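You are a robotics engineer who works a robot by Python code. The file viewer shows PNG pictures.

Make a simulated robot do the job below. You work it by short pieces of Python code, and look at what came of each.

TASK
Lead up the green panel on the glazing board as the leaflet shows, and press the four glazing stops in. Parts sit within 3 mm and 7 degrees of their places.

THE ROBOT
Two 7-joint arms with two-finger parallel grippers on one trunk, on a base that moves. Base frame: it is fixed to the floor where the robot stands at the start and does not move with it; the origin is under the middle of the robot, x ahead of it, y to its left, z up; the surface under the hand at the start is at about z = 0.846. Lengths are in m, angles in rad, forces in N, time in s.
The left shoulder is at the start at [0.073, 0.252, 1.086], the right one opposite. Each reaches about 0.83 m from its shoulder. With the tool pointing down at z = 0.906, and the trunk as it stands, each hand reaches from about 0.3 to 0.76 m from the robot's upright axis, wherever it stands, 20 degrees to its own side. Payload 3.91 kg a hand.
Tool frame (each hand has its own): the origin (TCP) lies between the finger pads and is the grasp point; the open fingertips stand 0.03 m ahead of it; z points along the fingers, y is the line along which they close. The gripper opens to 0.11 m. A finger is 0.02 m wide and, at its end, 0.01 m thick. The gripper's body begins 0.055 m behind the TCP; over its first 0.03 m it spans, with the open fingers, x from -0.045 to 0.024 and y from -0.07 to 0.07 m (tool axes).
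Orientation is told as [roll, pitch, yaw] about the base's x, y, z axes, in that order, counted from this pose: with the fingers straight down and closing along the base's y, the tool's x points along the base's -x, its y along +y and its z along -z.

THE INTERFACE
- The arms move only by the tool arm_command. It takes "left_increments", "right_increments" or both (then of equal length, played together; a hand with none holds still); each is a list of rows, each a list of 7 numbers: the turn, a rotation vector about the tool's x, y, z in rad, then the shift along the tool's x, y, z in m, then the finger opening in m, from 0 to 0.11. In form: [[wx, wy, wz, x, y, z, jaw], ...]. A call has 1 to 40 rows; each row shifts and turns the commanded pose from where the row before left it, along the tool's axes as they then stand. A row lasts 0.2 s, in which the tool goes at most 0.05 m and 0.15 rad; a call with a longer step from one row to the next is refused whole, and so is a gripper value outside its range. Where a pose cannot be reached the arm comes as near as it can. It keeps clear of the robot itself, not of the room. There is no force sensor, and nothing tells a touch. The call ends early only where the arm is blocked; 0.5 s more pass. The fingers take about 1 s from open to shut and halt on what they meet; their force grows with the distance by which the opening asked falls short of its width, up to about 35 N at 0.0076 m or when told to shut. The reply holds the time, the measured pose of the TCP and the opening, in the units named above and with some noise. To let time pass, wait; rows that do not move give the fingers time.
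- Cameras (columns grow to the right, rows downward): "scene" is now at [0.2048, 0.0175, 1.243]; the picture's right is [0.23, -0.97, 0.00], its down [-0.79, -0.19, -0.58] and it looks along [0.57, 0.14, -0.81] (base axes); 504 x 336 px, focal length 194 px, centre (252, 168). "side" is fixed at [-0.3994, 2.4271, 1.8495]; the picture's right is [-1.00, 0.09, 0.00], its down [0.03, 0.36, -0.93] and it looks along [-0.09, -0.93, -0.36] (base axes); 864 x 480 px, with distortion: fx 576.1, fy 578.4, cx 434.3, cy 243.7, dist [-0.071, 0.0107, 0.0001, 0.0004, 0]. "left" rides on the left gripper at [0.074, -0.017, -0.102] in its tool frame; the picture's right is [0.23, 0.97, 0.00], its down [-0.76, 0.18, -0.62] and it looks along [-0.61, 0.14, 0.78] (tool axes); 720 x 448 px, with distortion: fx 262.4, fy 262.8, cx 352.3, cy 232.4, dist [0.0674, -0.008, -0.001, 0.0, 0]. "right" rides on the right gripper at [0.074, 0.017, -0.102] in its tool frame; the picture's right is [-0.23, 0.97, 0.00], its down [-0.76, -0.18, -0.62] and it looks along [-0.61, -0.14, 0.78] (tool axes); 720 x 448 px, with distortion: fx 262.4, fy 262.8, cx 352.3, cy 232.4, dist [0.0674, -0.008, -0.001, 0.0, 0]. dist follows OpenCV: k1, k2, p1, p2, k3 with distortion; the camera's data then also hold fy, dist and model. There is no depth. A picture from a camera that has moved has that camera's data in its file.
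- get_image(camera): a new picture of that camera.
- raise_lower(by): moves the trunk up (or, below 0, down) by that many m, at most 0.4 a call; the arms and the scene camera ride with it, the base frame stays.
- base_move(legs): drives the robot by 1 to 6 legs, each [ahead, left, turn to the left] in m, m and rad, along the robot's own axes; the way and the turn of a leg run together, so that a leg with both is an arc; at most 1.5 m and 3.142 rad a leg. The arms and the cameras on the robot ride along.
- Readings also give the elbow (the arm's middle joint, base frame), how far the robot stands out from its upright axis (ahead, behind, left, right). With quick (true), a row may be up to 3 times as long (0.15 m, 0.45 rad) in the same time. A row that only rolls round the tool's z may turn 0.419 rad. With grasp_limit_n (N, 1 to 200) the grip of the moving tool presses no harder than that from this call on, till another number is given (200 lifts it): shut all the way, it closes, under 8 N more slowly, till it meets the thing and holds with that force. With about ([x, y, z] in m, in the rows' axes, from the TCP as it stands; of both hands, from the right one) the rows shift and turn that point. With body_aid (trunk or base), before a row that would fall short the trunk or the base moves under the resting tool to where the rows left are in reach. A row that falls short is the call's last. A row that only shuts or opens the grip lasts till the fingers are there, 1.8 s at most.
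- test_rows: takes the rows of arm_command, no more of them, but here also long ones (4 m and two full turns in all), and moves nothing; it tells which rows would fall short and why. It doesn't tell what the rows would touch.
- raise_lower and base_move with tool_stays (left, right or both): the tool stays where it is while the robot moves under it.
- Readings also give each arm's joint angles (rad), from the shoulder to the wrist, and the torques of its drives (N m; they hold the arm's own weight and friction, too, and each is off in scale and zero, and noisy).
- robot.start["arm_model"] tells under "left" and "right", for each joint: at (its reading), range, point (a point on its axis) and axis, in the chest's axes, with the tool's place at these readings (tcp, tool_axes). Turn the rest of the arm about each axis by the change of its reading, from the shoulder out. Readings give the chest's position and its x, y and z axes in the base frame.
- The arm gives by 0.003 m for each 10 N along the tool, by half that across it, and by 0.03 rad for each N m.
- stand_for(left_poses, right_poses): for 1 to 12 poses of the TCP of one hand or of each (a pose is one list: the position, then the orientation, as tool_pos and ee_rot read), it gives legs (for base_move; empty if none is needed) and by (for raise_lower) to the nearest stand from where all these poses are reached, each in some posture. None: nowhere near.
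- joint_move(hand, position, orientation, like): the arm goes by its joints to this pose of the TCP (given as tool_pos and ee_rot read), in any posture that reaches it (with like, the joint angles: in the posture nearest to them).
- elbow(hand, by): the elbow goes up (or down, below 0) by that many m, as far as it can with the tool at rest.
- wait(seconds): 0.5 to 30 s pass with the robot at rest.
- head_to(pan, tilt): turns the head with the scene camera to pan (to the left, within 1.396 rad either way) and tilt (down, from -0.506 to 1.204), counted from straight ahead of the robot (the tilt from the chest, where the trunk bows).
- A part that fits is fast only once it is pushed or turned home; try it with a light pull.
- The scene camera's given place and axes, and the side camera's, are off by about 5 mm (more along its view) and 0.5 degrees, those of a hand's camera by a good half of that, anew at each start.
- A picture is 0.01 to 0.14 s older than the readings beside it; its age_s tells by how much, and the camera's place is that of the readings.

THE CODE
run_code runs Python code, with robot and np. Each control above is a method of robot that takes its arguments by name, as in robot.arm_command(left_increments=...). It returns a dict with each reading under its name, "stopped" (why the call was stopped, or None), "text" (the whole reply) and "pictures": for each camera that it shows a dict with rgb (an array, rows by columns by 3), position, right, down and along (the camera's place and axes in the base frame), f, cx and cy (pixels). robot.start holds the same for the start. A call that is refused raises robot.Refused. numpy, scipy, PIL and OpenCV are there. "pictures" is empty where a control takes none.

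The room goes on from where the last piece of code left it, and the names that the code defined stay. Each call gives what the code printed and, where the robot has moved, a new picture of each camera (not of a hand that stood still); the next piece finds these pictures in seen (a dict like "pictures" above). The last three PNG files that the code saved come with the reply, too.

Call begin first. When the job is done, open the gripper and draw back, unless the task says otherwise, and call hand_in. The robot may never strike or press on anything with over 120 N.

Request:
begin()

```text
The code runs in /workdir/runs/start0.
t: 0.0
left_tool_pos: [0.4099, 0.1366, 1.1687]
left_ee_rot: [0.0, 0.0, 0.0]
left_finger_gap: 0.1098
left_joint angles: [2.52, 0.552, -1.222, 1.787, -1.058, 2.011, -1.724]
left_joint torques: [19.49, -1.27, 6.06, -2.17, -0.04, 0.02, 0.18]
left_elbow: [0.3433, 0.4031, 1.2178]
right_tool_pos: [0.3906, -0.184, 1.1309]
right_ee_rot: [0.001, 0.001, 0.0]
right_finger_gap: 0.1099
right_joint angles: [2.405, 0.717, -1.155, 1.988, -1.075, 2.011, -1.71]
right_joint torques: [13.08, -1.16, 6.25, -1.63, 0.03, 0.15, 0.12]
right_elbow: [0.3246, -0.4519, 1.1724]
trunk travel left (down, up): [-0.35, 0.164]
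robot x, y, heading: [0.002, 0.0025, -0.004]
stands out: [0.457, 0.306, 0.474, 0.524]
chest position: [0.056, 0.0007, 1.0965]
chest axes: [[0.8595, 0.0, -0.5112], [0.0, 1.0, 0.0], [0.5112, 0.0, 0.8595]]
head pan, tilt: [0.236, 0.946]
at 0 s; pictures: scene, right, left, side
```

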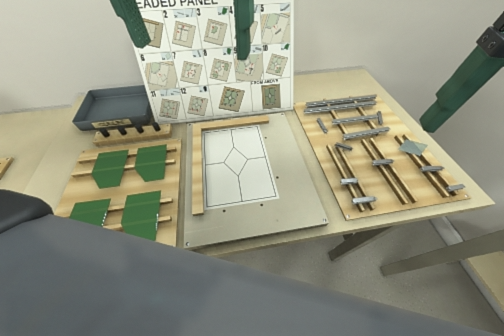

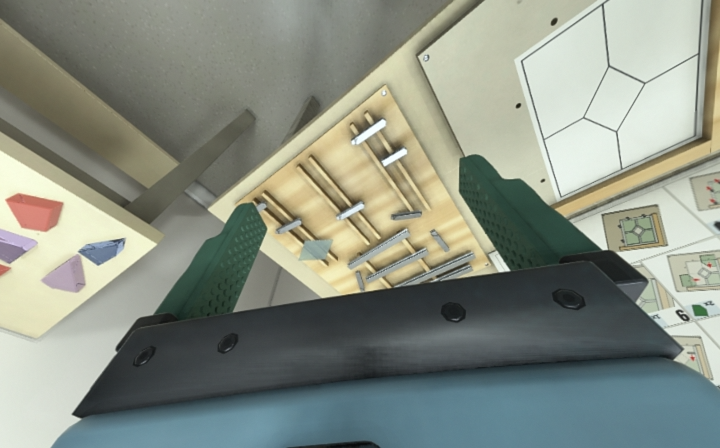

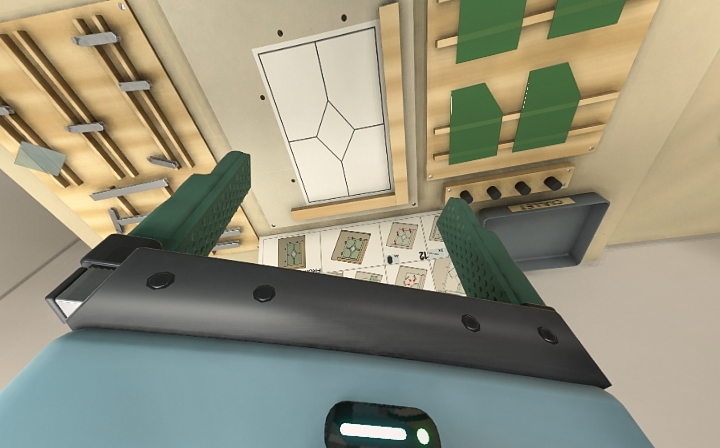

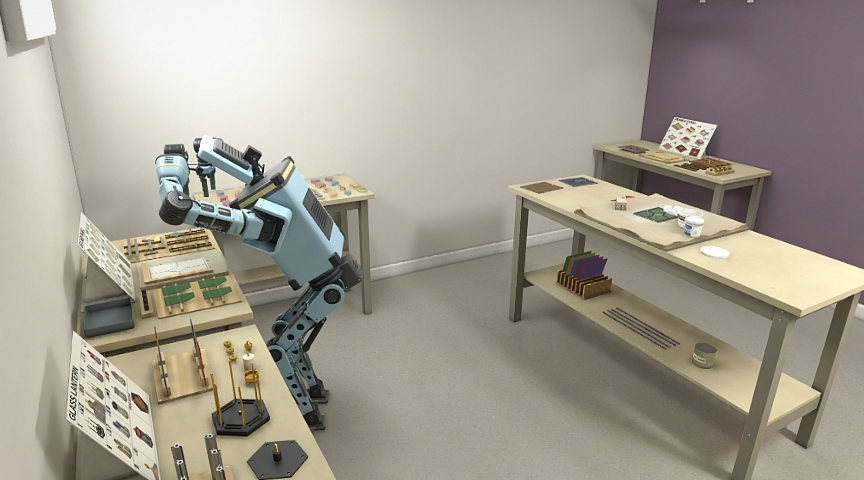

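```python
import numpy as np, cv2
from PIL import Image
print(robot.start.keys())
for k,v in robot.start['pictures'].items():
    print(k,{a:(b if a!='rgb' else b.shape) for a,b in v.items()})
print(robot.start['arm_model'])
im=robot.start['pictures']['scene']['rgb']
Image.fromarray(im).resize((1512,1008),Image.LANCZOS).save('a.png')
```

```text
dict_keys(['stopped', 'text', 't', 'left_tool_pos', 'left_ee_rot', 'left_finger_gap', 'left_joint angles', 'left_joint torques', 'left_elbow', 'right_tool_pos', 'right_ee_rot', 'right_finger_gap', 'right_joint angles', 'right_joint torques', 'right_elbow', 'trunk travel left (down, up)', 'robot x, y, heading', 'stands out', 'chest position', 'chest axes', 'head pan, tilt', 'pictures', 'arm_model'])
scene {'position': array([0.2048, 0.0175, 1.243 ]), 'right': array([ 0.233 , -0.9725,  0.    ]), 'down': array([-0.7887, -0.189 , -0.585 ]), 'along': array([ 0.5689,  0.1363, -0.811 ]), 'f': 194.3, 'cx': 252.0, 'cy': 168.0, 'age_s': 0.047, 'rgb': (336, 504, 3)}
right {'position': array([ 0.3179, -0.168 ,  1.2324]), 'right': array([0.2267, 0.9739, 0.001 ]), 'down': array([ 0.7619, -0.1781,  0.6227]), 'along': array([ 0.6067, -0.1404, -0.7825]), 'f': 262.4, 'cx': 352.3, 'cy': 232.4, 'fy': 262.8, 'dist': array([ 0.0674, -0.008 , -0.001 ,  0.    ,  0.    ]), 'model': 'radial', 'age_s': 0.043, 'rgb': (448, 720, 3)}
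left {'position': array([0.337 , 0.1195, 1.2704]), 'right': array([-2.268e-01,  9.740e-01,  1.000e-04]), 'down': array([0.7611, 0.1772, 0.624 ]), 'along': array([ 0.6076,  0.1416, -0.7815]), 'f': 262.4, 'cx': 352.3, 'cy': 232.4, 'fy': 262.8, 'dist': array([ 0.0674, -0.008 , -0.001 ,  0.    ,  0.    ]), 'model': 'radial', 'age_s': 0.042, 'rgb': (448, 720, 3)}
side {'position': array([-0.3994,  2.4271,  1.8495]), 'right': array([-0.9956,  0.0933,  0.    ]), 'down': array([ 0.0338,  0.3602, -0.9323]), 'along': array([-0.087 , -0.9282, -0.3618]), 'f': 576.1, 'cx': 434.3, 'cy': 243.7, 'fy': 578.4, 'dist': array([-0.071 ,  0.0107,  0.0001,  0.0004,  0.    ]), 'model': 'radial', 'age_s': 0.04, 'rgb': (480, 864, 3)}
{'left': {'at': [2.52043, 0.55065, -1.22156, 1.78687, -1.05837, 2.00992, -1.72386], 'range': [[-1.15192, 2.96706], [-0.40143, 2.56563], [-2.56563, 2.56563], [0.03491, 2.51327], [-2.86234, 2.86234], [-2.00713, 2.00713], [-3.00197, 3.00197]], 'point': [[0.02, 0.182, 0.0], [0.02, 0.252, 0.0], [0.0695, 0.3042, 0.0692], [0.1853, 0.4021, 0.2486], [0.1902, 0.3244, 0.3157], [0.1695, 0.1376, 0.4068], [0.1977, 0.1376, 0.3596]], 'axis': [[0.0, -1.0, 0.0], [-0.8132, 0.0, 0.582], [-0.4959, -0.5233, -0.693], [0.8683, -0.2916, -0.4012], [0.0987, 0.8943, -0.4364], [0.8493, 0.1528, 0.5053], [-0.5113, 0.0004, 0.8594]], 'slides': [False, False, False, False, False, False, False], 'tcp': [0.2667, 0.1375, 0.2436], 'tool_axes': [[-0.8594, -0.0003, -0.5113], [0.0, 1.0, -0.0005], [0.5113, -0.0004, -0.8594]]}, 'right': {'at': [2.40524, 0.7182, -1.15506, 1.98723, -1.076, 2.00992, -1.71112], 'range': [[-1.15192, 2.96706], [-0.40143, 2.56563], [-2.56563, 2.56563], [0.03491, 2.51327], [-2.86234, 2.86234], [-2.00713, 2.00713], [-3.00197, 3.00197]], 'point': [[0.02, -0.182, 0.0], [0.02, -0.252, 0.0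], [0.0705, -0.3177, 0.0557], [0.1915, -0.4503, 0.2072], [0.196, -0.3719, 0.2735], [0.1733, -0.1847, 0.3634], [0.2014, -0.1847, 0.3161]], 'axis': [[0.0, -1.0, 0.0], [0.7409, 0.0, -0.6716], [0.5058, -0.658, 0.5579], [-0.8563, -0.3041, 0.4175], [-0.1086, 0.8962, 0.4302], [-0.8511, 0.1398, -0.5061], [0.5111, 0.0001, -0.8595]], 'slides': [False, False, False, False, False, False, False], 'tcp': [0.2704, -0.1847, 0.2], 'tool_axes': [[-0.8595, 0.0, -0.5111], [0.0, 1.0, 0.0001], [0.5111, 0.0001, -0.8595]]}}
at 0 s; pictures: a.png
```

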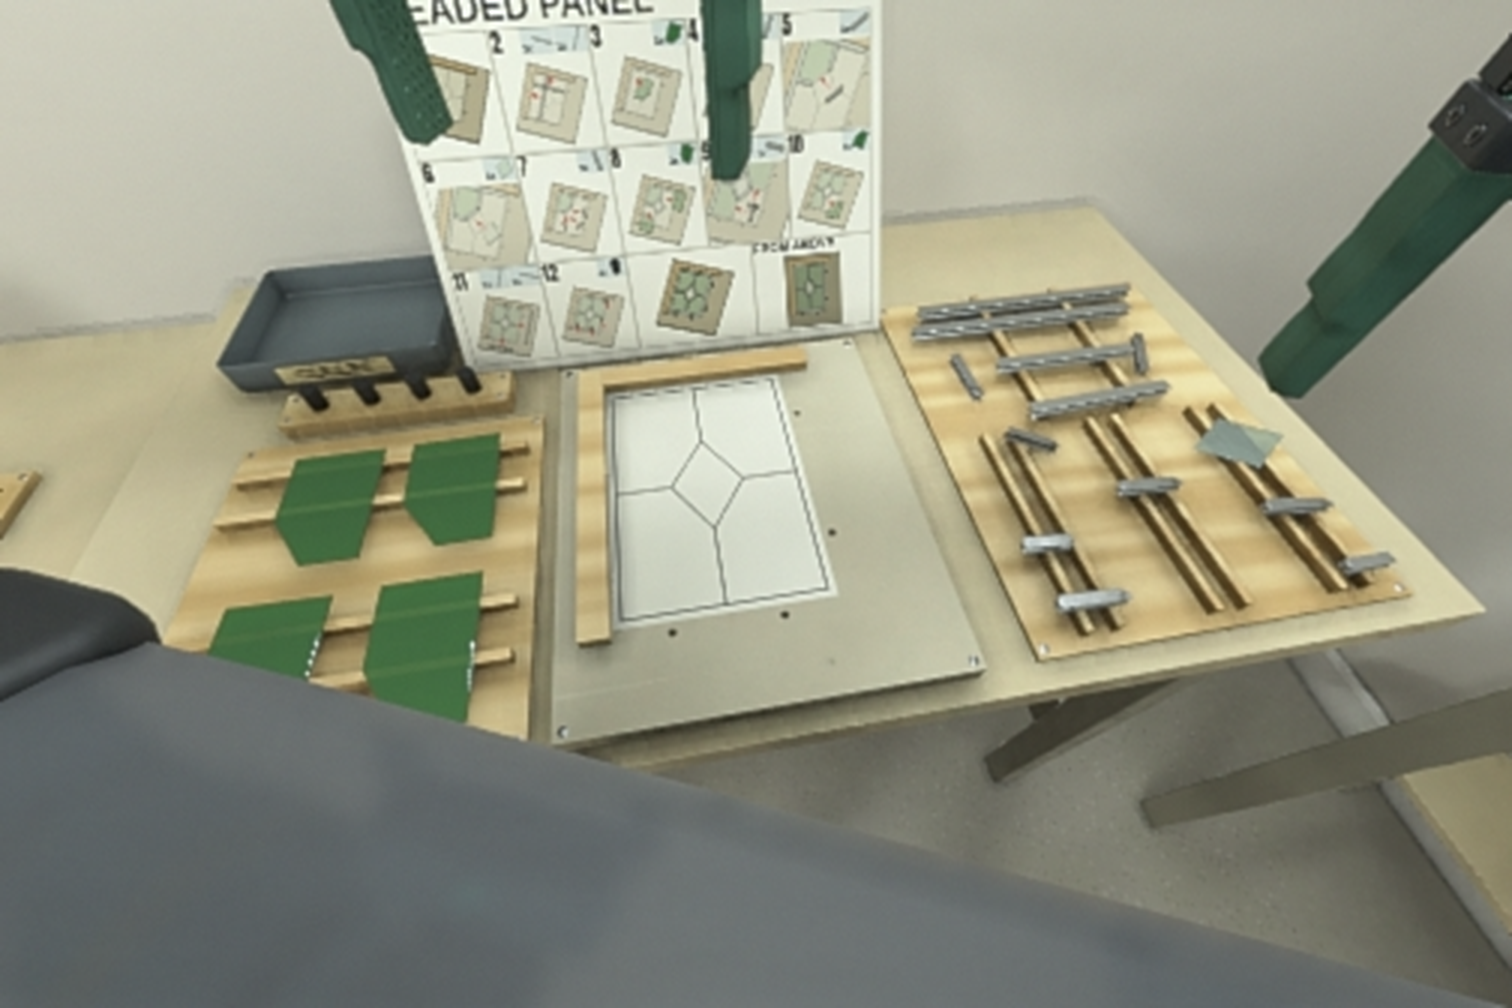

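```python
src = r'''
import numpy as np, cv2, time, pickle
from PIL import Image, ImageDraw
from scipy.spatial.transform import Rotation as Rot
np.set_printoptions(precision=4,suppress=True,linewidth=160)
R0=np.diag([-1.,1,-1])
def rpy2R(r): return Rot.from_euler('xyz',r).as_matrix()@R0
def R2rpy(R): return Rot.from_matrix(R@R0).as_euler('xyz')
def Rz(a): return Rot.from_euler('z',a).as_matrix()
def Ry(a): return Rot.from_euler('y',a).as_matrix()
def Rx(a): return Rot.from_euler('x',a).as_matrix()
D=np.pi/180
def camK(c): return np.array([[c['f'],0,c['cx']],[0,c.get('fy',c['f']),c['cy']],[0,0,1.]])
def camR(c):
    M=np.array([c['right'],c['down'],c['along']]); U,_,Vt=np.linalg.svd(M); return U@Vt
def proj(c,P):
    P=np.asarray(P,float); sh=P.shape[:-1]
    q=(P.reshape(-1,3)-c['position'])@camR(c).T
    z=np.maximum(q[:,2],1e-4); x=q[:,0]/z; y=q[:,1]/z
    d=c.get('dist')
    if d is not None:
        r2=x*x+y*y; bad=r2>4.5; k=1+d[0]*r2+d[1]*r2*r2+d[4]*r2**3
        x,y=x*k+2*d[2]*x*y+d[3]*(r2+2*x*x), y*k+d[2]*(r2+2*y*y)+2*d[3]*x*y
        x[bad]=1e3
    return np.stack([c['f']*x+c['cx'],c.get('fy',c['f'])*y+c['cy']],-1).reshape(sh+(2,))
def ray(c,uv):
    uv=np.asarray(uv,float).reshape(-1,1,2)
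    d=c.get('dist'); d=np.zeros(5) if d is None else np.asarray(d,float)
    n=cv2.undistortPointsIter(uv,camK(c),d,None,None,(3,50,1e-9)).reshape(-1,2)
    v=np.c_[n,np.ones(len(n))]@camR(c)
    return v/np.linalg.norm(v,axis=1,keepdims=True)
def onz(c,uv,z):
    v=ray(c,uv); t=(z-c['position'][2])/v[:,2]
    return np.squeeze(c['position']+v*t[:,None])
def tri(obs):
    A=np.zeros((3,3)); b=np.zeros(3)
    for c,uv in obs:
        v=ray(c,uv)[0]; M=np.eye(3)-np.outer(v,v); A+=M; b+=M@c['position']
    P=np.linalg.solve(A,b)
    return P,[np.round(proj(c,P)-uv,1) for c,uv in obs]
def plane_view(c,O,ex,ey,w,h,res):
    u,v=np.meshgrid(np.arange(int(w/res)),np.arange(int(h/res)))
    P=np.asarray(O)+u[...,None]*res*np.asarray(ex)+v[...,None]*res*np.asarray(ey)
    m=proj(c,P).astype(np.float32)
    return cv2.remap(c['rgb'],m[...,0],m[...,1],cv2.INTER_CUBIC)
def save(im,name='a.png',s=1):
    I=Image.fromarray(np.ascontiguousarray(im))
    if s!=1: I=I.resize((int(I.width*s),int(I.height*s)),Image.LANCZOS)
    I.save(name)
'''
open('/workdir/h1.py','w').write(src); exec(src)
S=robot.start['pictures']
sc=S['scene']
for n,uv in dict(bFL=(562,733),bFR=(975,661),bBL=(570,373),bBR=(847,343),lfL=(470,370),lfR=(880,330)).items():
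    print(n,onz(sc,np.array(uv)/3,0.846))
l=S['left']
print(tri([(sc,np.array((570,373))/3),(l,(415,202))]))
print(tri([(sc,np.array((847,343))/3),(l,(273,226))]))
print(tri([(sc,np.array((975,661))/3),(S['right'],(426,58))]))
print(tri([(sc,np.array((831,532))/3),(l,(263,98)),(S['right'],(518,105))]))
print(tri([(sc,np.array((785,615))/3),(l,(280,33)),(S['right'],(554,22))]))
```

```text
bFL [0.274  0.1646 0.846 ]
bFR [ 0.3868 -0.0973  0.846 ]
bBL [0.5973 0.3032 0.846 ]
bBR [0.708  0.0399 0.846 ]
lfL [0.5779 0.403  0.846 ]
lfR [0.7375 0.0087 0.846 ]
(array([0.5427, 0.2693, 0.8986]), [array([-1.8,  0.4]), array([-2.8,  0.9])])
(array([0.6629, 0.0404, 0.8788]), [array([-1. ,  0.6]), array([-1.6,  0.9])])
(array([ 0.3754, -0.0926,  0.8659]), [array([0.5, 1.2]), array([1.3, 1.8])])
(array([0.4523, 0.0178, 0.8654]), [array([-0. ,  1.8]), array([-1.1,  2. ]), array([2.1, 0.5])])
(array([0.3765, 0.038 , 0.8668]), [array([-0.1,  1.7]), array([-1.1,  2.6]), array([ 2.3, -0.1])])
at 0 s; pictures: none, as the robot has not moved
```

```python
src = r'''
LAST={}; CMD={}; JAW={'left':0.11,'right':0.11}
def upd(r):
    LAST.update({k:v for k,v in r.items() if k!='pictures'}); return r
def meas(h): return np.array(LAST[h+'_tool_pos'],float), rpy2R(LAST[h+'_ee_rot'])
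def sync(h): CMD[h]=meas(h)
def rows_for(p,R,jaw0,wps,step=0.04,rstep=0.13):
    rows=[]
    for w in wps:
        p1=np.array(w[0],float) if w[0] is not None else p; R1=w[1] if w[1] is not None else R
        j=w[2] if len(w)>2 and w[2] is not None else jaw0
        st=w[3] if len(w)>3 else step
        rv=Rot.from_matrix(R.T@R1).as_rotvec()
        n=max(1,int(np.ceil(max(np.linalg.norm(p1-p)/st,np.linalg.norm(rv)/rstep)-1e-9)))
        dp=(p1-p)/n; dR=Rot.from_rotvec(rv/n).as_matrix()
        for i in range(n):
            rows.append([float(x) for x in list(rv/n)+list(R.T@dp)+[j]]); R=R@dR; p=p+dp
        jaw0=j
    return rows,p,R,jaw0
def path(h,wps,step=0.04,rstep=0.13,v=True,**kw):
    p,R=CMD[h]
    rows,p1,R1,j=rows_for(p,R,JAW[h],wps,step,rstep)
    r=None
    for i in range(0,len(rows),40):
        r=upd(robot.arm_command(**{h+'_increments':rows[i:i+40]},**kw))
        if r['stopped']:
            print('STOPPED',r['stopped']); sync(h); JAW[h]=j; print(h,meas(h)[0],R2rpy(meas(h)[1])/D); raise RuntimeError('stopped')
    CMD[h]=(p1,R1); JAW[h]=j
    if v: rep(h)
    return r
def rep(h):
    pm,Rm=meas(h); p1,R1=CMD[h]
    print(h,'at',pm,'rpy',np.round(R2rpy(Rm)/D,1),'err mm',np.round((pm-p1)*1e3,1),'deg',np.round(Rot.from_matrix(Rm@R1.T).as_rotvec()/D,2),'gap',LAST[h+'_finger_gap'])
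def go(h,p=None,R=None,jaw=None,step=0.04,**kw): return path(h,[(p,R,jaw)],step=step,**kw)
def test(h,wps):
    p,R=CMD[h]
    rows,*_=rows_for(p,R,JAW[h],wps,0.5,1.0)
    r=robot.test_rows(**{h+'_increments':rows}); return r['text']
def pic(h):
    r=robot.get_image(camera=h); upd(r); return r['pictures'][h]
'''
open('/workdir/h2.py','w').write(src); exec(src)
upd(robot.start); sync('left'); sync('right')
Rv=rpy2R([0,-35*D,15*D])
print(test('left',[((0.52,0.17,1.12),Rv)]))
r=go('left',(0.52,0.17,1.12),Rv)
print(r['text'])
```

```text
every row is in reach
left at [0.5219 0.1689 1.1197] rpy [  0.2 -35.1  14.8] err mm [ 1.9 -1.1 -0.3] deg [ 0.15 -0.03 -0.12] gap 0.1098
t: 1.7
left_tool_pos: [0.5219, 0.1689, 1.1197]
left_ee_rot: [0.003, -0.612, 0.258]
left_finger_gap: 0.1098
left_joint angles: [2.567, 0.653, -1.524, 1.963, -1.719, 1.723, -1.625]
left_joint torques: [20.54, -1.81, 7.05, -1.9, -0.45, 0.04, 0.22]
left_elbow: [0.3255, 0.4287, 1.2138]
right_tool_pos: [0.3907, -0.1841, 1.1309]
right_ee_rot: [0.001, 0.001, 0.0]
right_finger_gap: 0.1099
right_joint angles: [2.402, 0.719, -1.155, 1.99, -1.079, 2.009, -1.712]
right_joint torques: [13.42, -1.2, 6.26, -1.8, -0.01, 0.09, 0.09]
right_elbow: [0.3259, -0.4523, 1.1766]
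left joints allow a turn about the tool's z of: [1.396, -4.712]
trunk travel left (down, up): [-0.35, 0.164]
robot x, y, heading: [0.002, 0.0025, -0.004]
stands out: [0.561, 0.306, 0.493, 0.524]
chest position: [0.0549, 0.0001, 1.0973]
chest axes: [[0.8601, 0.0001, -0.5101], [0.0, 1.0, 0.0001], [0.5101, -0.0001, 0.8601]]
head pan, tilt: [0.236, 0.946]
at 2 s; pictures: scene, left, side
```

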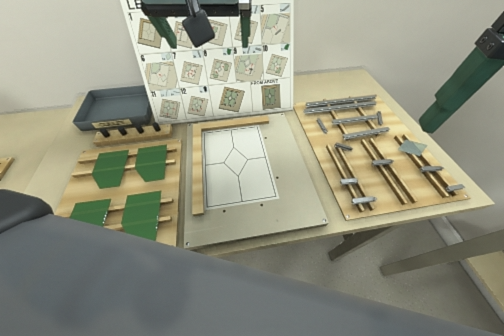

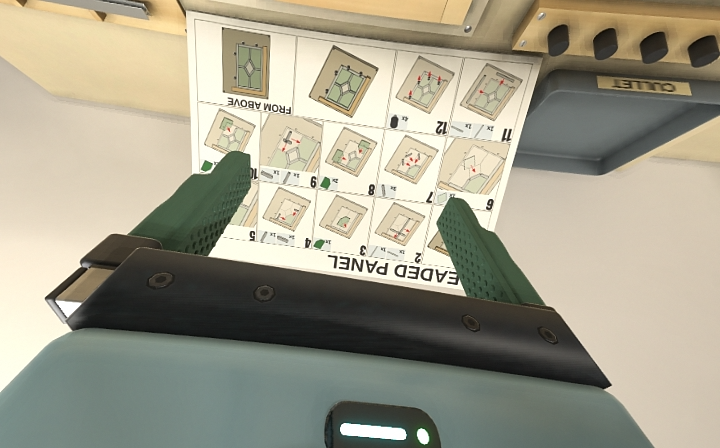

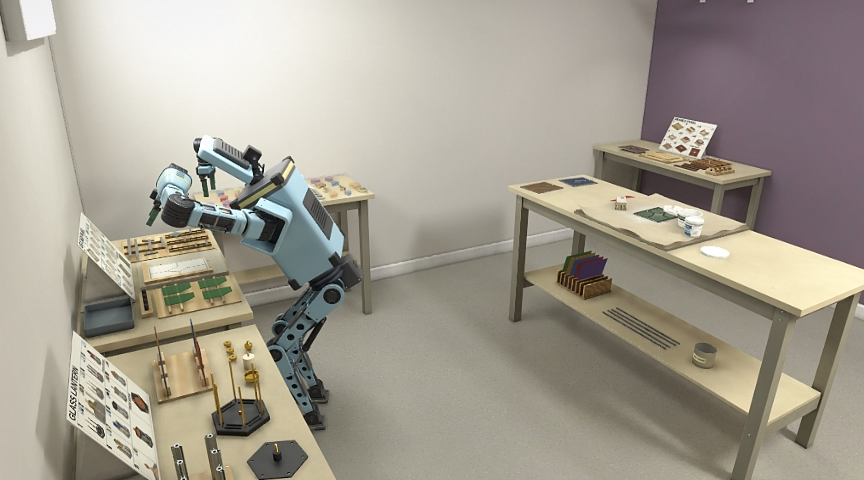

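```python
l=seen['left']; sc=seen['scene']
pts=[]
for a,b in [((880,330),(186,11)),((470,370),(541,57)),((616,160),(371,190)),((496,43),(418,257)),((787,25),(253,237)),((551,273),(442,127)),((797,146),(249,178))]:
    P,e=tri([(sc,np.array(a)/3),(l,b)]); print(P,e); pts.append(P)
pts=np.array(pts); c0=pts.mean(0); n=np.linalg.svd(pts-c0)[2][2]; n*=np.sign(n[2]); print(c0,n)
lex=np.cross([0,0,1],n); lex/=np.linalg.norm(lex); ley=np.cross(lex,n); print(lex,ley)
LO=pts[1]-ley*0.30-lex*0.01
save(plane_view(l,LO,lex,ley,0.40,0.32,0.0003))
```

```text
[0.7234 0.0102 0.8543] [array([-0.6,  0.7]), array([-1.8,  1.7])]
[0.5366 0.3577 0.8897] [array([1.1, 0.5]), array([2.1, 1.9])]
[0.6145 0.2211 1.0487] [array([-0.9,  0. ]), array([-2. , -0.4])]
[0.6891 0.3396 1.0838] [array([0. , 2.7]), array([-1.6,  3.5])]
[0.8574 0.1441 1.0668] [array([0.2, 0.9]), array([0.1, 1.2])]
[0.5961 0.2882 0.9605] [array([0., 0.]), array([0., 0.])]
[0.7809 0.1164 1.0011] [array([ 0. , -0.2]), array([ 0.1, -0.3])]
[0.6854 0.2111 0.9864] [-0.6321 -0.5107  0.5828]
[ 0.6285 -0.7778  0.    ] [-0.4533 -0.3663 -0.8126]
at 2 s; pictures: a.png
```

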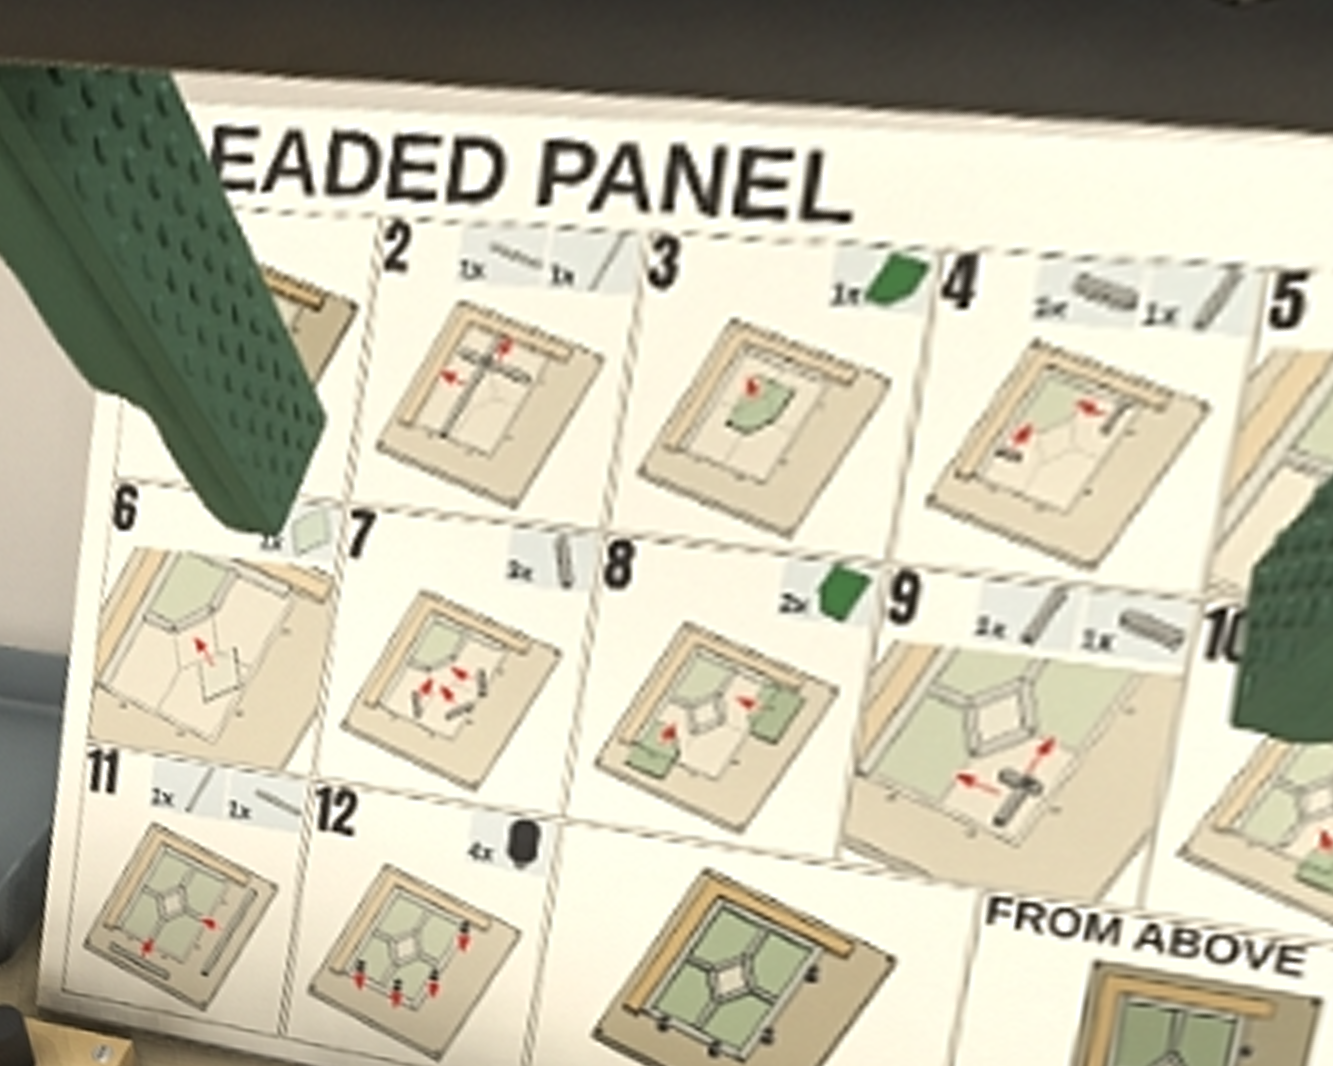

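```python
L1=seen['left']
go('left',(0.56,0.07,1.13),rpy2R([0,-42*D,20*D])); L2=pic('left')
go('left',(0.50,0.24,1.13),rpy2R([0,-42*D,20*D])); L3=pic('left')
sift=cv2.SIFT_create(contrastThreshold=0.02)
def feats(c,mask=None):
    g=cv2.cvtColor(c['rgb'],cv2.COLOR_RGB2GRAY); g=cv2.resize(g,None,fx=2,fy=2,interpolation=cv2.INTER_CUBIC)
    k,d=sift.detectAndCompute(g,None); return (np.array([q.pt for q in k])+0.5)/2-0.5,d
def match(c1,c2):
    k1,d1=feats(c1); k2,d2=feats(c2)
    m=cv2.BFMatcher().knnMatch(d1,d2,k=2); out=[]
    for a,b in m:
        if a.distance<0.75*b.distance and np.linalg.norm(k1[a.queryIdx]-k2[a.trainIdx])>5:
            P,e=tri([(c1,k1[a.queryIdx]),(c2,k2[a.trainIdx])])
            if np.abs(e).max()<2.5: out.append(P)
    return np.array(out)
P=np.r_[match(L1,L2),match(L2,L3),match(L1,L3)]
P=P[(P[:,2]>0.9)&(P[:,2]<1.2)&(P[:,0]>0.55)&(P[:,0]<0.9)]
for it in range(5):
    c0=P.mean(0); n=np.linalg.svd(P-c0)[2][2]; n*=np.sign(n[2]); d=(P-c0)@n; print(len(P),d.std()); P=P[np.abs(d)<2.2*d.std()]
print(c0,n,np.arctan2(-n[1],-n[0])/D,np.arccos(n[2])/D)
lex=np.cross([0,0,1],n); lex/=np.linalg.norm(lex); ley=np.cross(lex,n); ln=n; lc=c0
save(plane_view(L2,lc-0.25*lex-0.2*ley,lex,ley,0.50,0.40,0.0005))
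```

```text
left at [0.5603 0.0708 1.1301] rpy [  0.2 -42.1  20.1] err mm [0.3 0.8 0.1] deg [ 0.16 -0.06  0.23] gap 0.1098
left at [0.5008 0.2415 1.1295] rpy [ -0.2 -42.2  20.2] err mm [ 0.8  1.5 -0.5] deg [-0.04 -0.26  0.05] gap 0.1098
1346 0.01815531381088021
1327 0.004469358442571544
1307 0.0037418488963856513
1285 0.0035849744301203823
1279 0.0035514457332195518
[0.7049 0.2398 0.9819] [-0.7917 -0.366   0.4891] 24.81200672140893 60.715717688384494
at 4 s; pictures: scene, left, side, a.png
```

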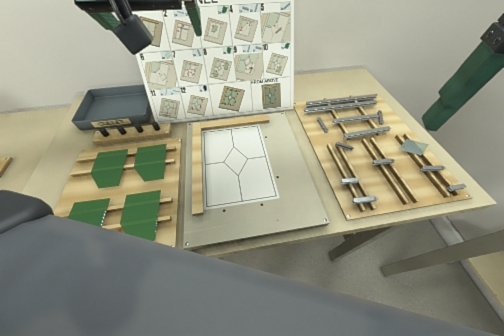

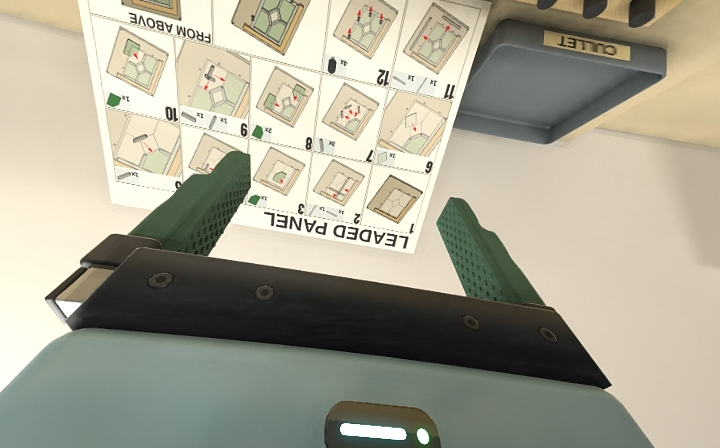

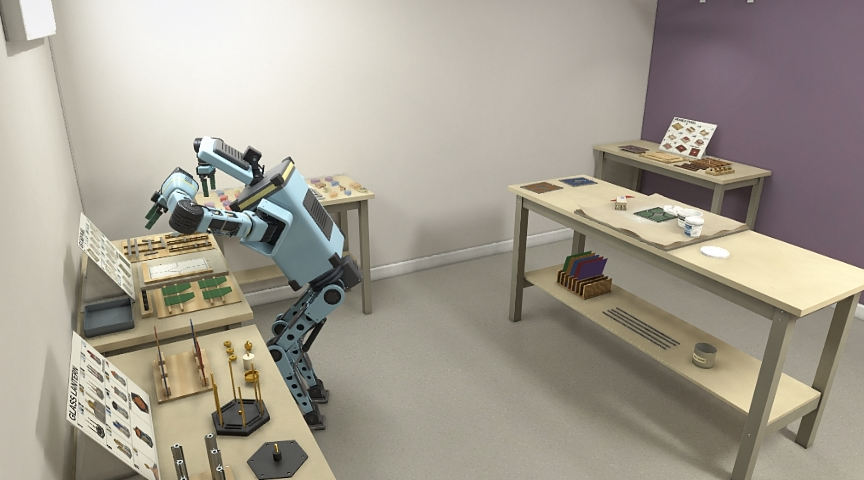

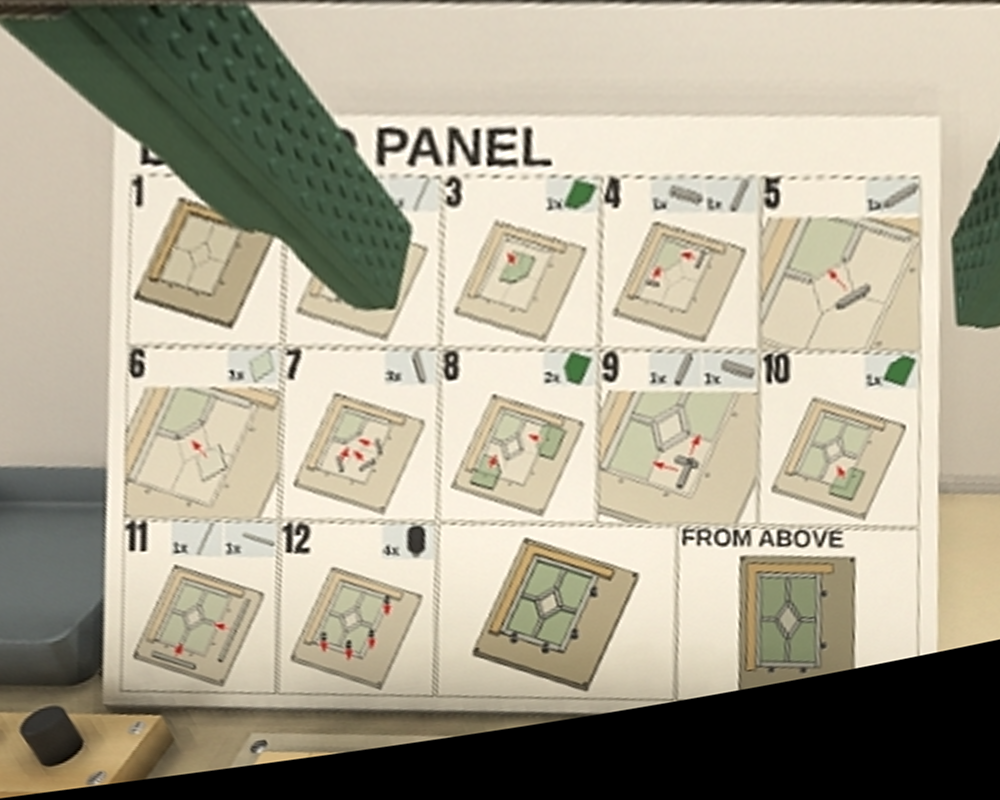

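```python
Rl=rpy2R([0,-55*D,24.8*D])
LV={}
def lpose(u,v): return lc+lex*(u-0.01)+ley*(v-0.055)+ln*0.065
order=[(-0.09,-0.05),(0.03,-0.05),(0.14,-0.05),(0.14,0.04),(0.03,0.04),(-0.09,0.04),(-0.09,0.11),(0.10,0.11)]
print([lpose(*o) for o in order])
print(test('left',[(lpose(*o),Rl) for o in order]))
```

```text
[array([0.6581, 0.3283, 1.1053]), array([0.7085, 0.2194, 1.1053]), array([0.7546, 0.1195, 1.1053]), array([0.7147, 0.101 , 1.0268]), array([0.6685, 0.2009, 1.0268]), array([0.6181, 0.3098, 1.0268]), array([0.5871, 0.2954, 0.9657]), array([0.6668, 0.123 , 0.9657])]
every row is in reach
at 4 s; pictures: scene, side
```

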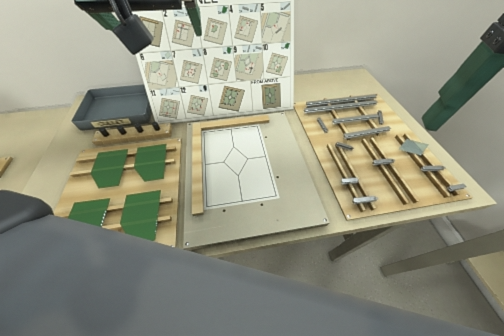

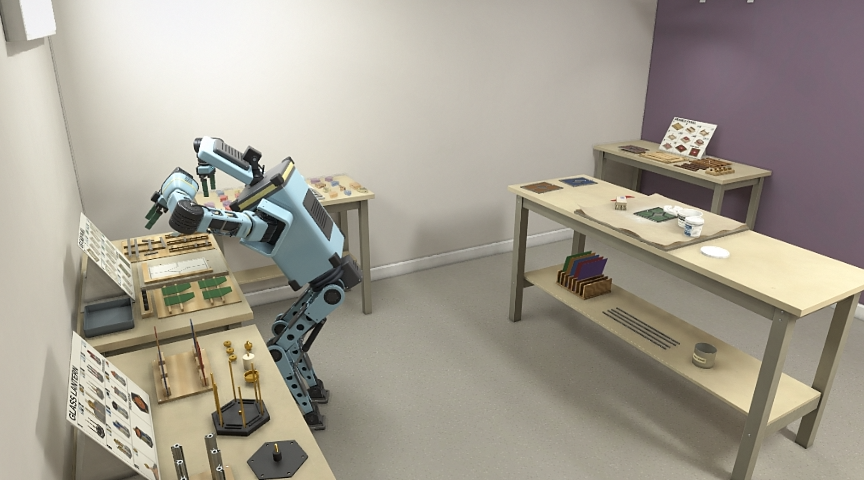

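```python
go('left',lpose(*order[0])+ln*0.05,Rl)
for o in order:
    go('left',lpose(*o),Rl,v=False); LV[o]=pic('left')
go('left',(0.52,0.15,1.08),Rl)
def lview(o,w=0.17,h=0.10,du=0,dv=0):
    return plane_view(LV[o],lc+lex*(o[0]-w/2+du)+ley*(o[1]-h/2+dv),lex,ley,w,h,0.00025)
save(np.vstack([np.hstack([lview(order[0],dv=-0.02,du=-0.02),lview(order[1],dv=-0.02,du=0.02)]),np.hstack([lview(order[2],dv=-0.02,du=-0.01),lview(order[5],dv=-0.02,du=-0.02)])]),'a.png')
save(np.vstack([np.hstack([lview(order[4],dv=-0.02,du=0.02),lview(order[3],dv=-0.02,du=-0.01)]),np.hstack([lview(order[6],dv=-0.005,du=-0.02),lview(order[7],dv=-0.005,du=0.01)])]),'b.png')
```

```text
left at [0.6182 0.3116 1.1293] rpy [  0.2 -55.1  24.9] err mm [-0.3  1.6 -0.4] deg [ 0.14 -0.    0.25] gap 0.1098
left at [0.5187 0.1518 1.0813] rpy [  0.  -55.1  24.6] err mm [-1.3  1.8  1.3] deg [ 0.03 -0.06 -0.22] gap 0.1098
at 16 s; pictures: scene, left, side, a.png, b.png
```

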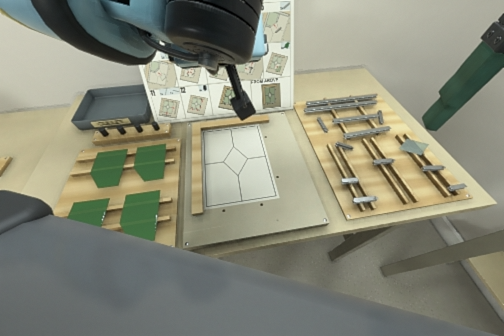

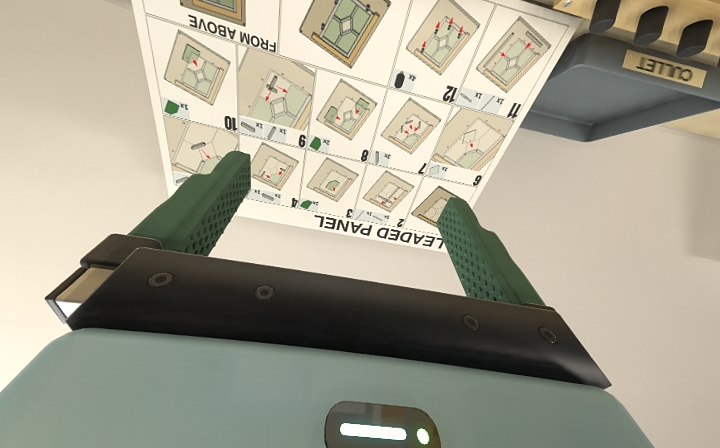

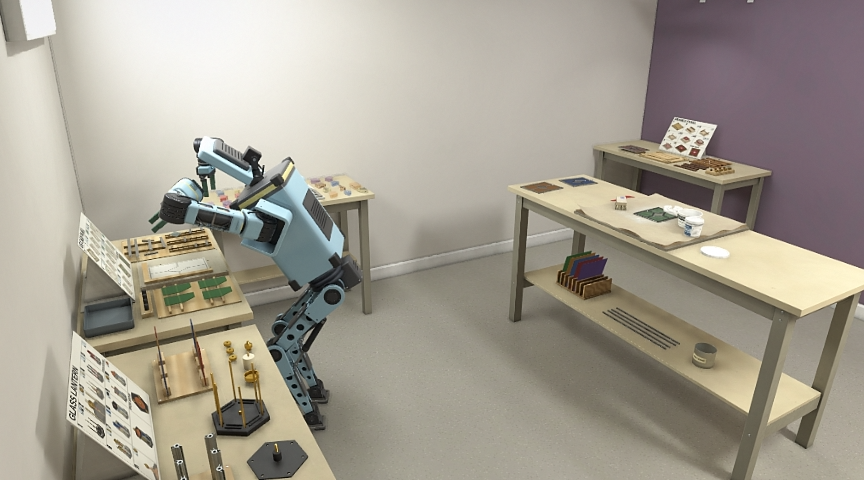

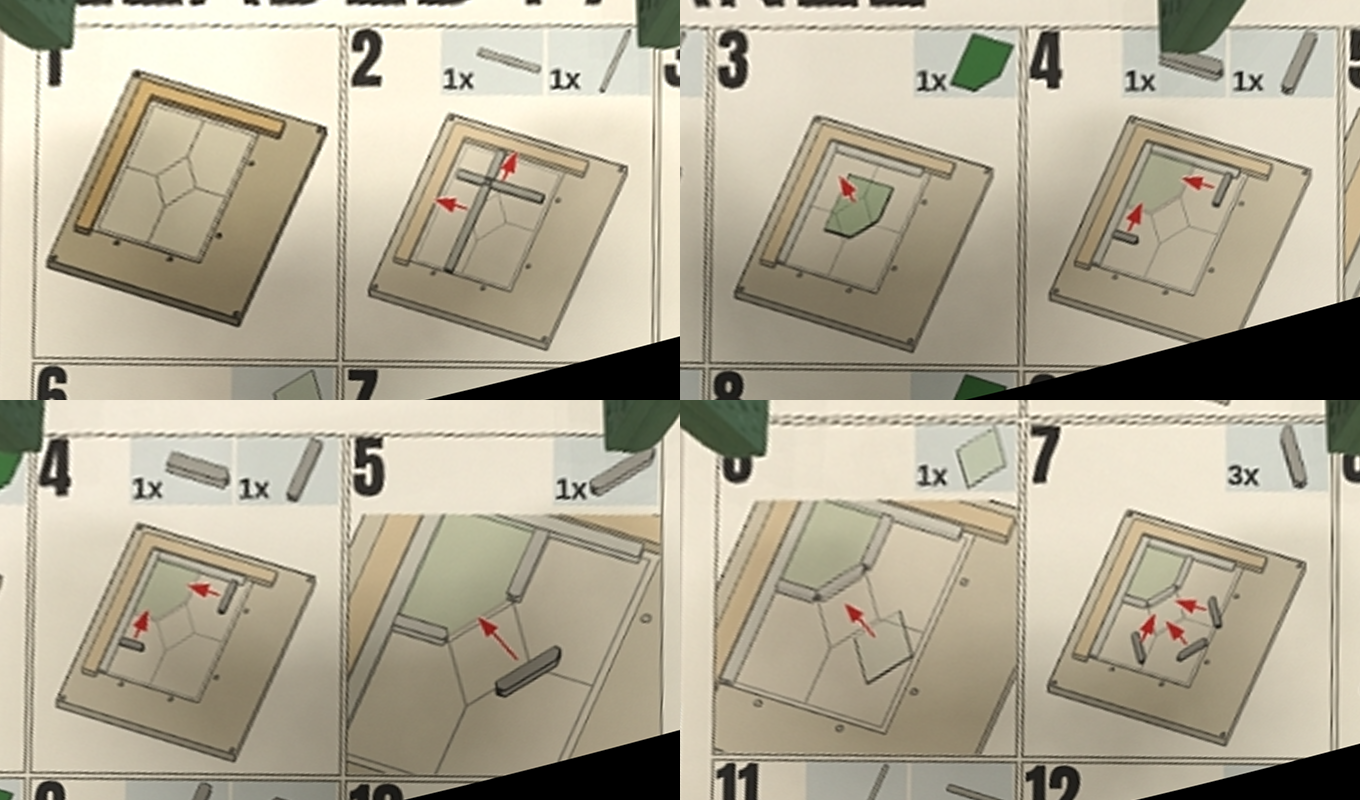

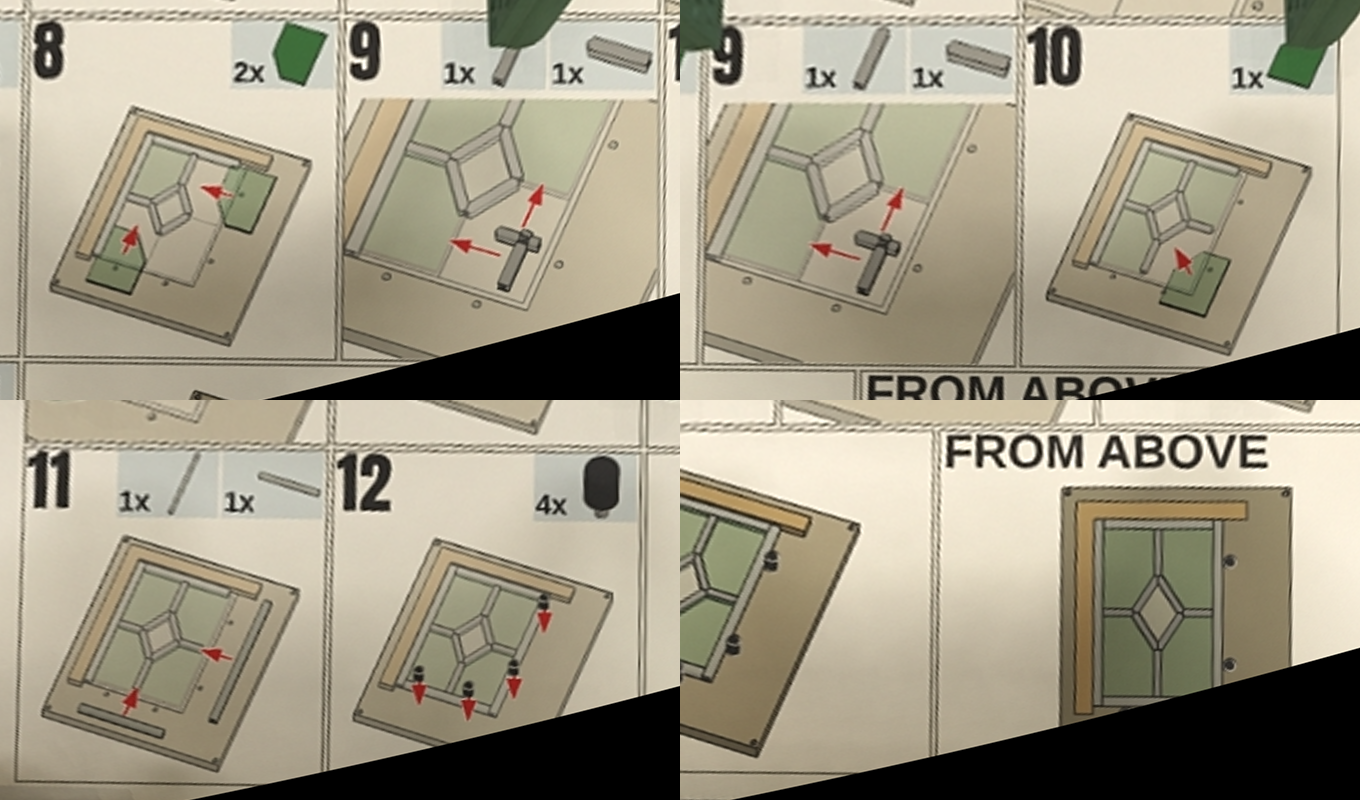

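```python
src=r'''
# work frame W: X to the right along the board, Y away; z is the base z
TH=24.0*D; BO=np.array([0.49,0.12,0.])
def setframe():
    global EX,EY,MW
    EY=np.array([np.cos(TH),np.sin(TH),0]); EX=np.array([np.sin(TH),-np.cos(TH),0]); MW=np.array([EX,EY,[0,0,1]]).T
setframe()
def W(X,Y,z): return BO+EX*X+EY*Y+np.array([0,0,z])
def toW(P): return (np.asarray(P)-BO)@MW
def RW(yaw=0,pitch=0,roll=0): return rpy2R([roll*D,pitch*D,yaw*D+TH])
def top(c,X0,X1,Y0,Y1,z,res=0.0004,grid=0.02):
    im=plane_view(c,W(X0,Y1,z),EX,-EY,X1-X0,Y1-Y0,res).copy()
    if grid:
        for x in np.arange(np.ceil(X0/grid)*grid,X1,grid):
            u=int(round((x-X0)/res)); cv2.line(im,(u,0),(u,8),(255,0,0),1); cv2.putText(im,'%d'%round(x*1e3),(u-12,20),0,0.38,(255,0,0),1,cv2.LINE_AA)
        for y in np.arange(np.ceil(Y0/grid)*grid,Y1,grid):
            v=int(round((Y1-y)/res)); cv2.line(im,(0,v),(8,v),(255,0,0),1); cv2.putText(im,'%d'%round(y*1e3),(10,v+4),0,0.38,(255,0,0),1,cv2.LINE_AA)
    return im
'''
open('/workdir/h3.py','w').write(src); exec(src)
save(top(S['scene'],-0.5,0.5,-0.25,0.35,0.866,0.0008,0.05))
print(test('left',[(W(-0.28,-0.0,1.0),RW(0,10)),(W(-0.28,-0.10,1.0),RW(0,10)),(W(-0.28,0.1,1.0),RW(0,10)),(W(0,0,1.0),RW(0,10))]))
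print(test('right',[(W(0.28,-0.0,1.0),RW(0,10)),(W(0.28,-0.10,1.0),RW(0,10)),(W(0.28,0.1,1.0),RW(0,10)),(W(0,0,1.0),RW(0,10))]))
```

```text
every row is in reach
right hand would fall short: row 3, 4 (row 3: joint 7 at its end (1 is at the shoulder); short by 0.052 m and 0.017 rad; the last pose is in reach with the trunk moved by 0.1 m; with body_aid the robot looks for a place from which the rows are in reach)
at 16 s; pictures: scene, side, a.png
```

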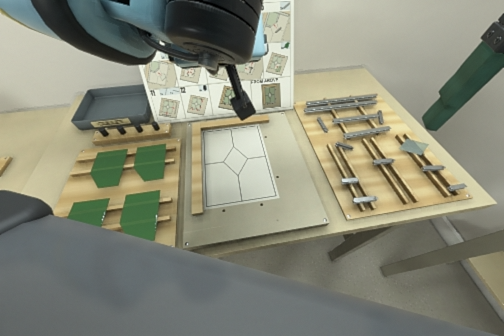

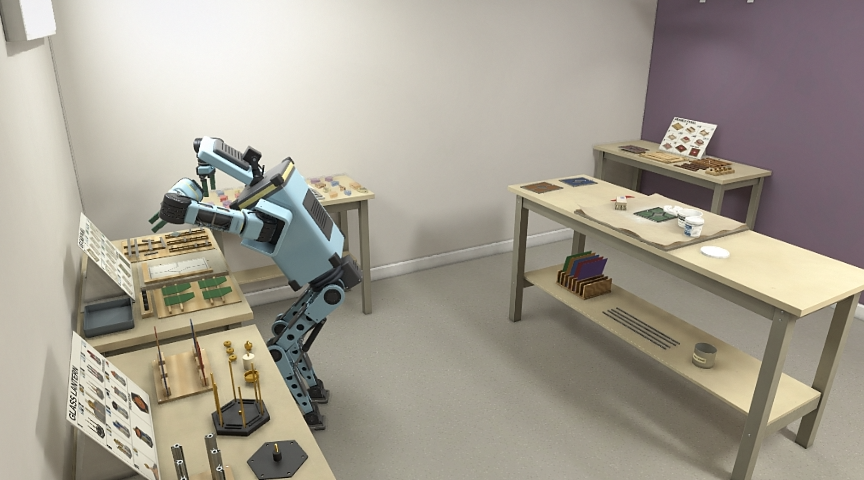

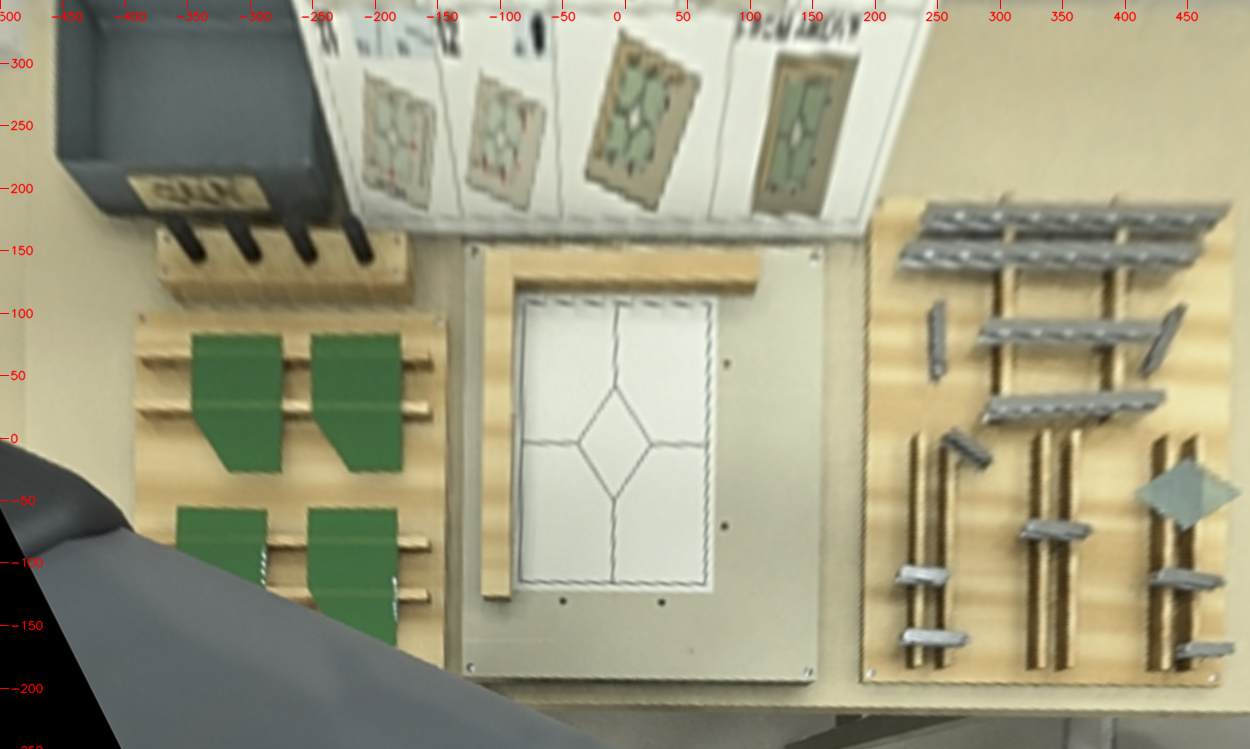

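```python
SV={'left':[],'right':[]}
def snap(h,tag=''):
    c=dict(pic(h)); c['tp'],c['tR']=meas(h); c['cmd']=CMD[h]; c['tag']=tag; c['h']=h; SV[h].append(c); return c
go('left',W(-0.15,0.0,1.08),RW(0,-10))
for X,Y,z in [(-0.27,0.06,1.02),(-0.27,-0.04,1.02),(-0.27,-0.12,1.02)]:
    go('left',W(X,Y,z),RW(0,10)); snap('left','lt')
a=top(SV['left'][0],-0.42,-0.12,-0.06,0.2,0.866); b=top(SV['left'][2],-0.42,-0.12,-0.22,0.04,0.866)
save(np.hstack([a,b]))
```

```text
left at [0.4289 0.2587 1.0806] rpy [-0.5 -9.9 23.9] err mm [-0.1  1.7  0.6] deg [-0.47 -0.05 -0.13] gap 0.1098
left at [0.4358 0.3926 1.0173] rpy [-0.3 10.3 23.7] err mm [ 0.8  1.5 -2.7] deg [-0.38  0.17 -0.29] gap 0.1098
left at [0.3424 0.3548 1.0187] rpy [-0.2 10.  23.8] err mm [-1.2  4.4 -1.3] deg [-0.17 -0.04 -0.19] gap 0.1098
left at [0.2704 0.3213 1.0233] rpy [-0.2 10.  23.8] err mm [-0.2  3.5  3.3] deg [-0.17 -0.04 -0.19] gap 0.1098
at 21 s; pictures: scene, left, side, a.png
```

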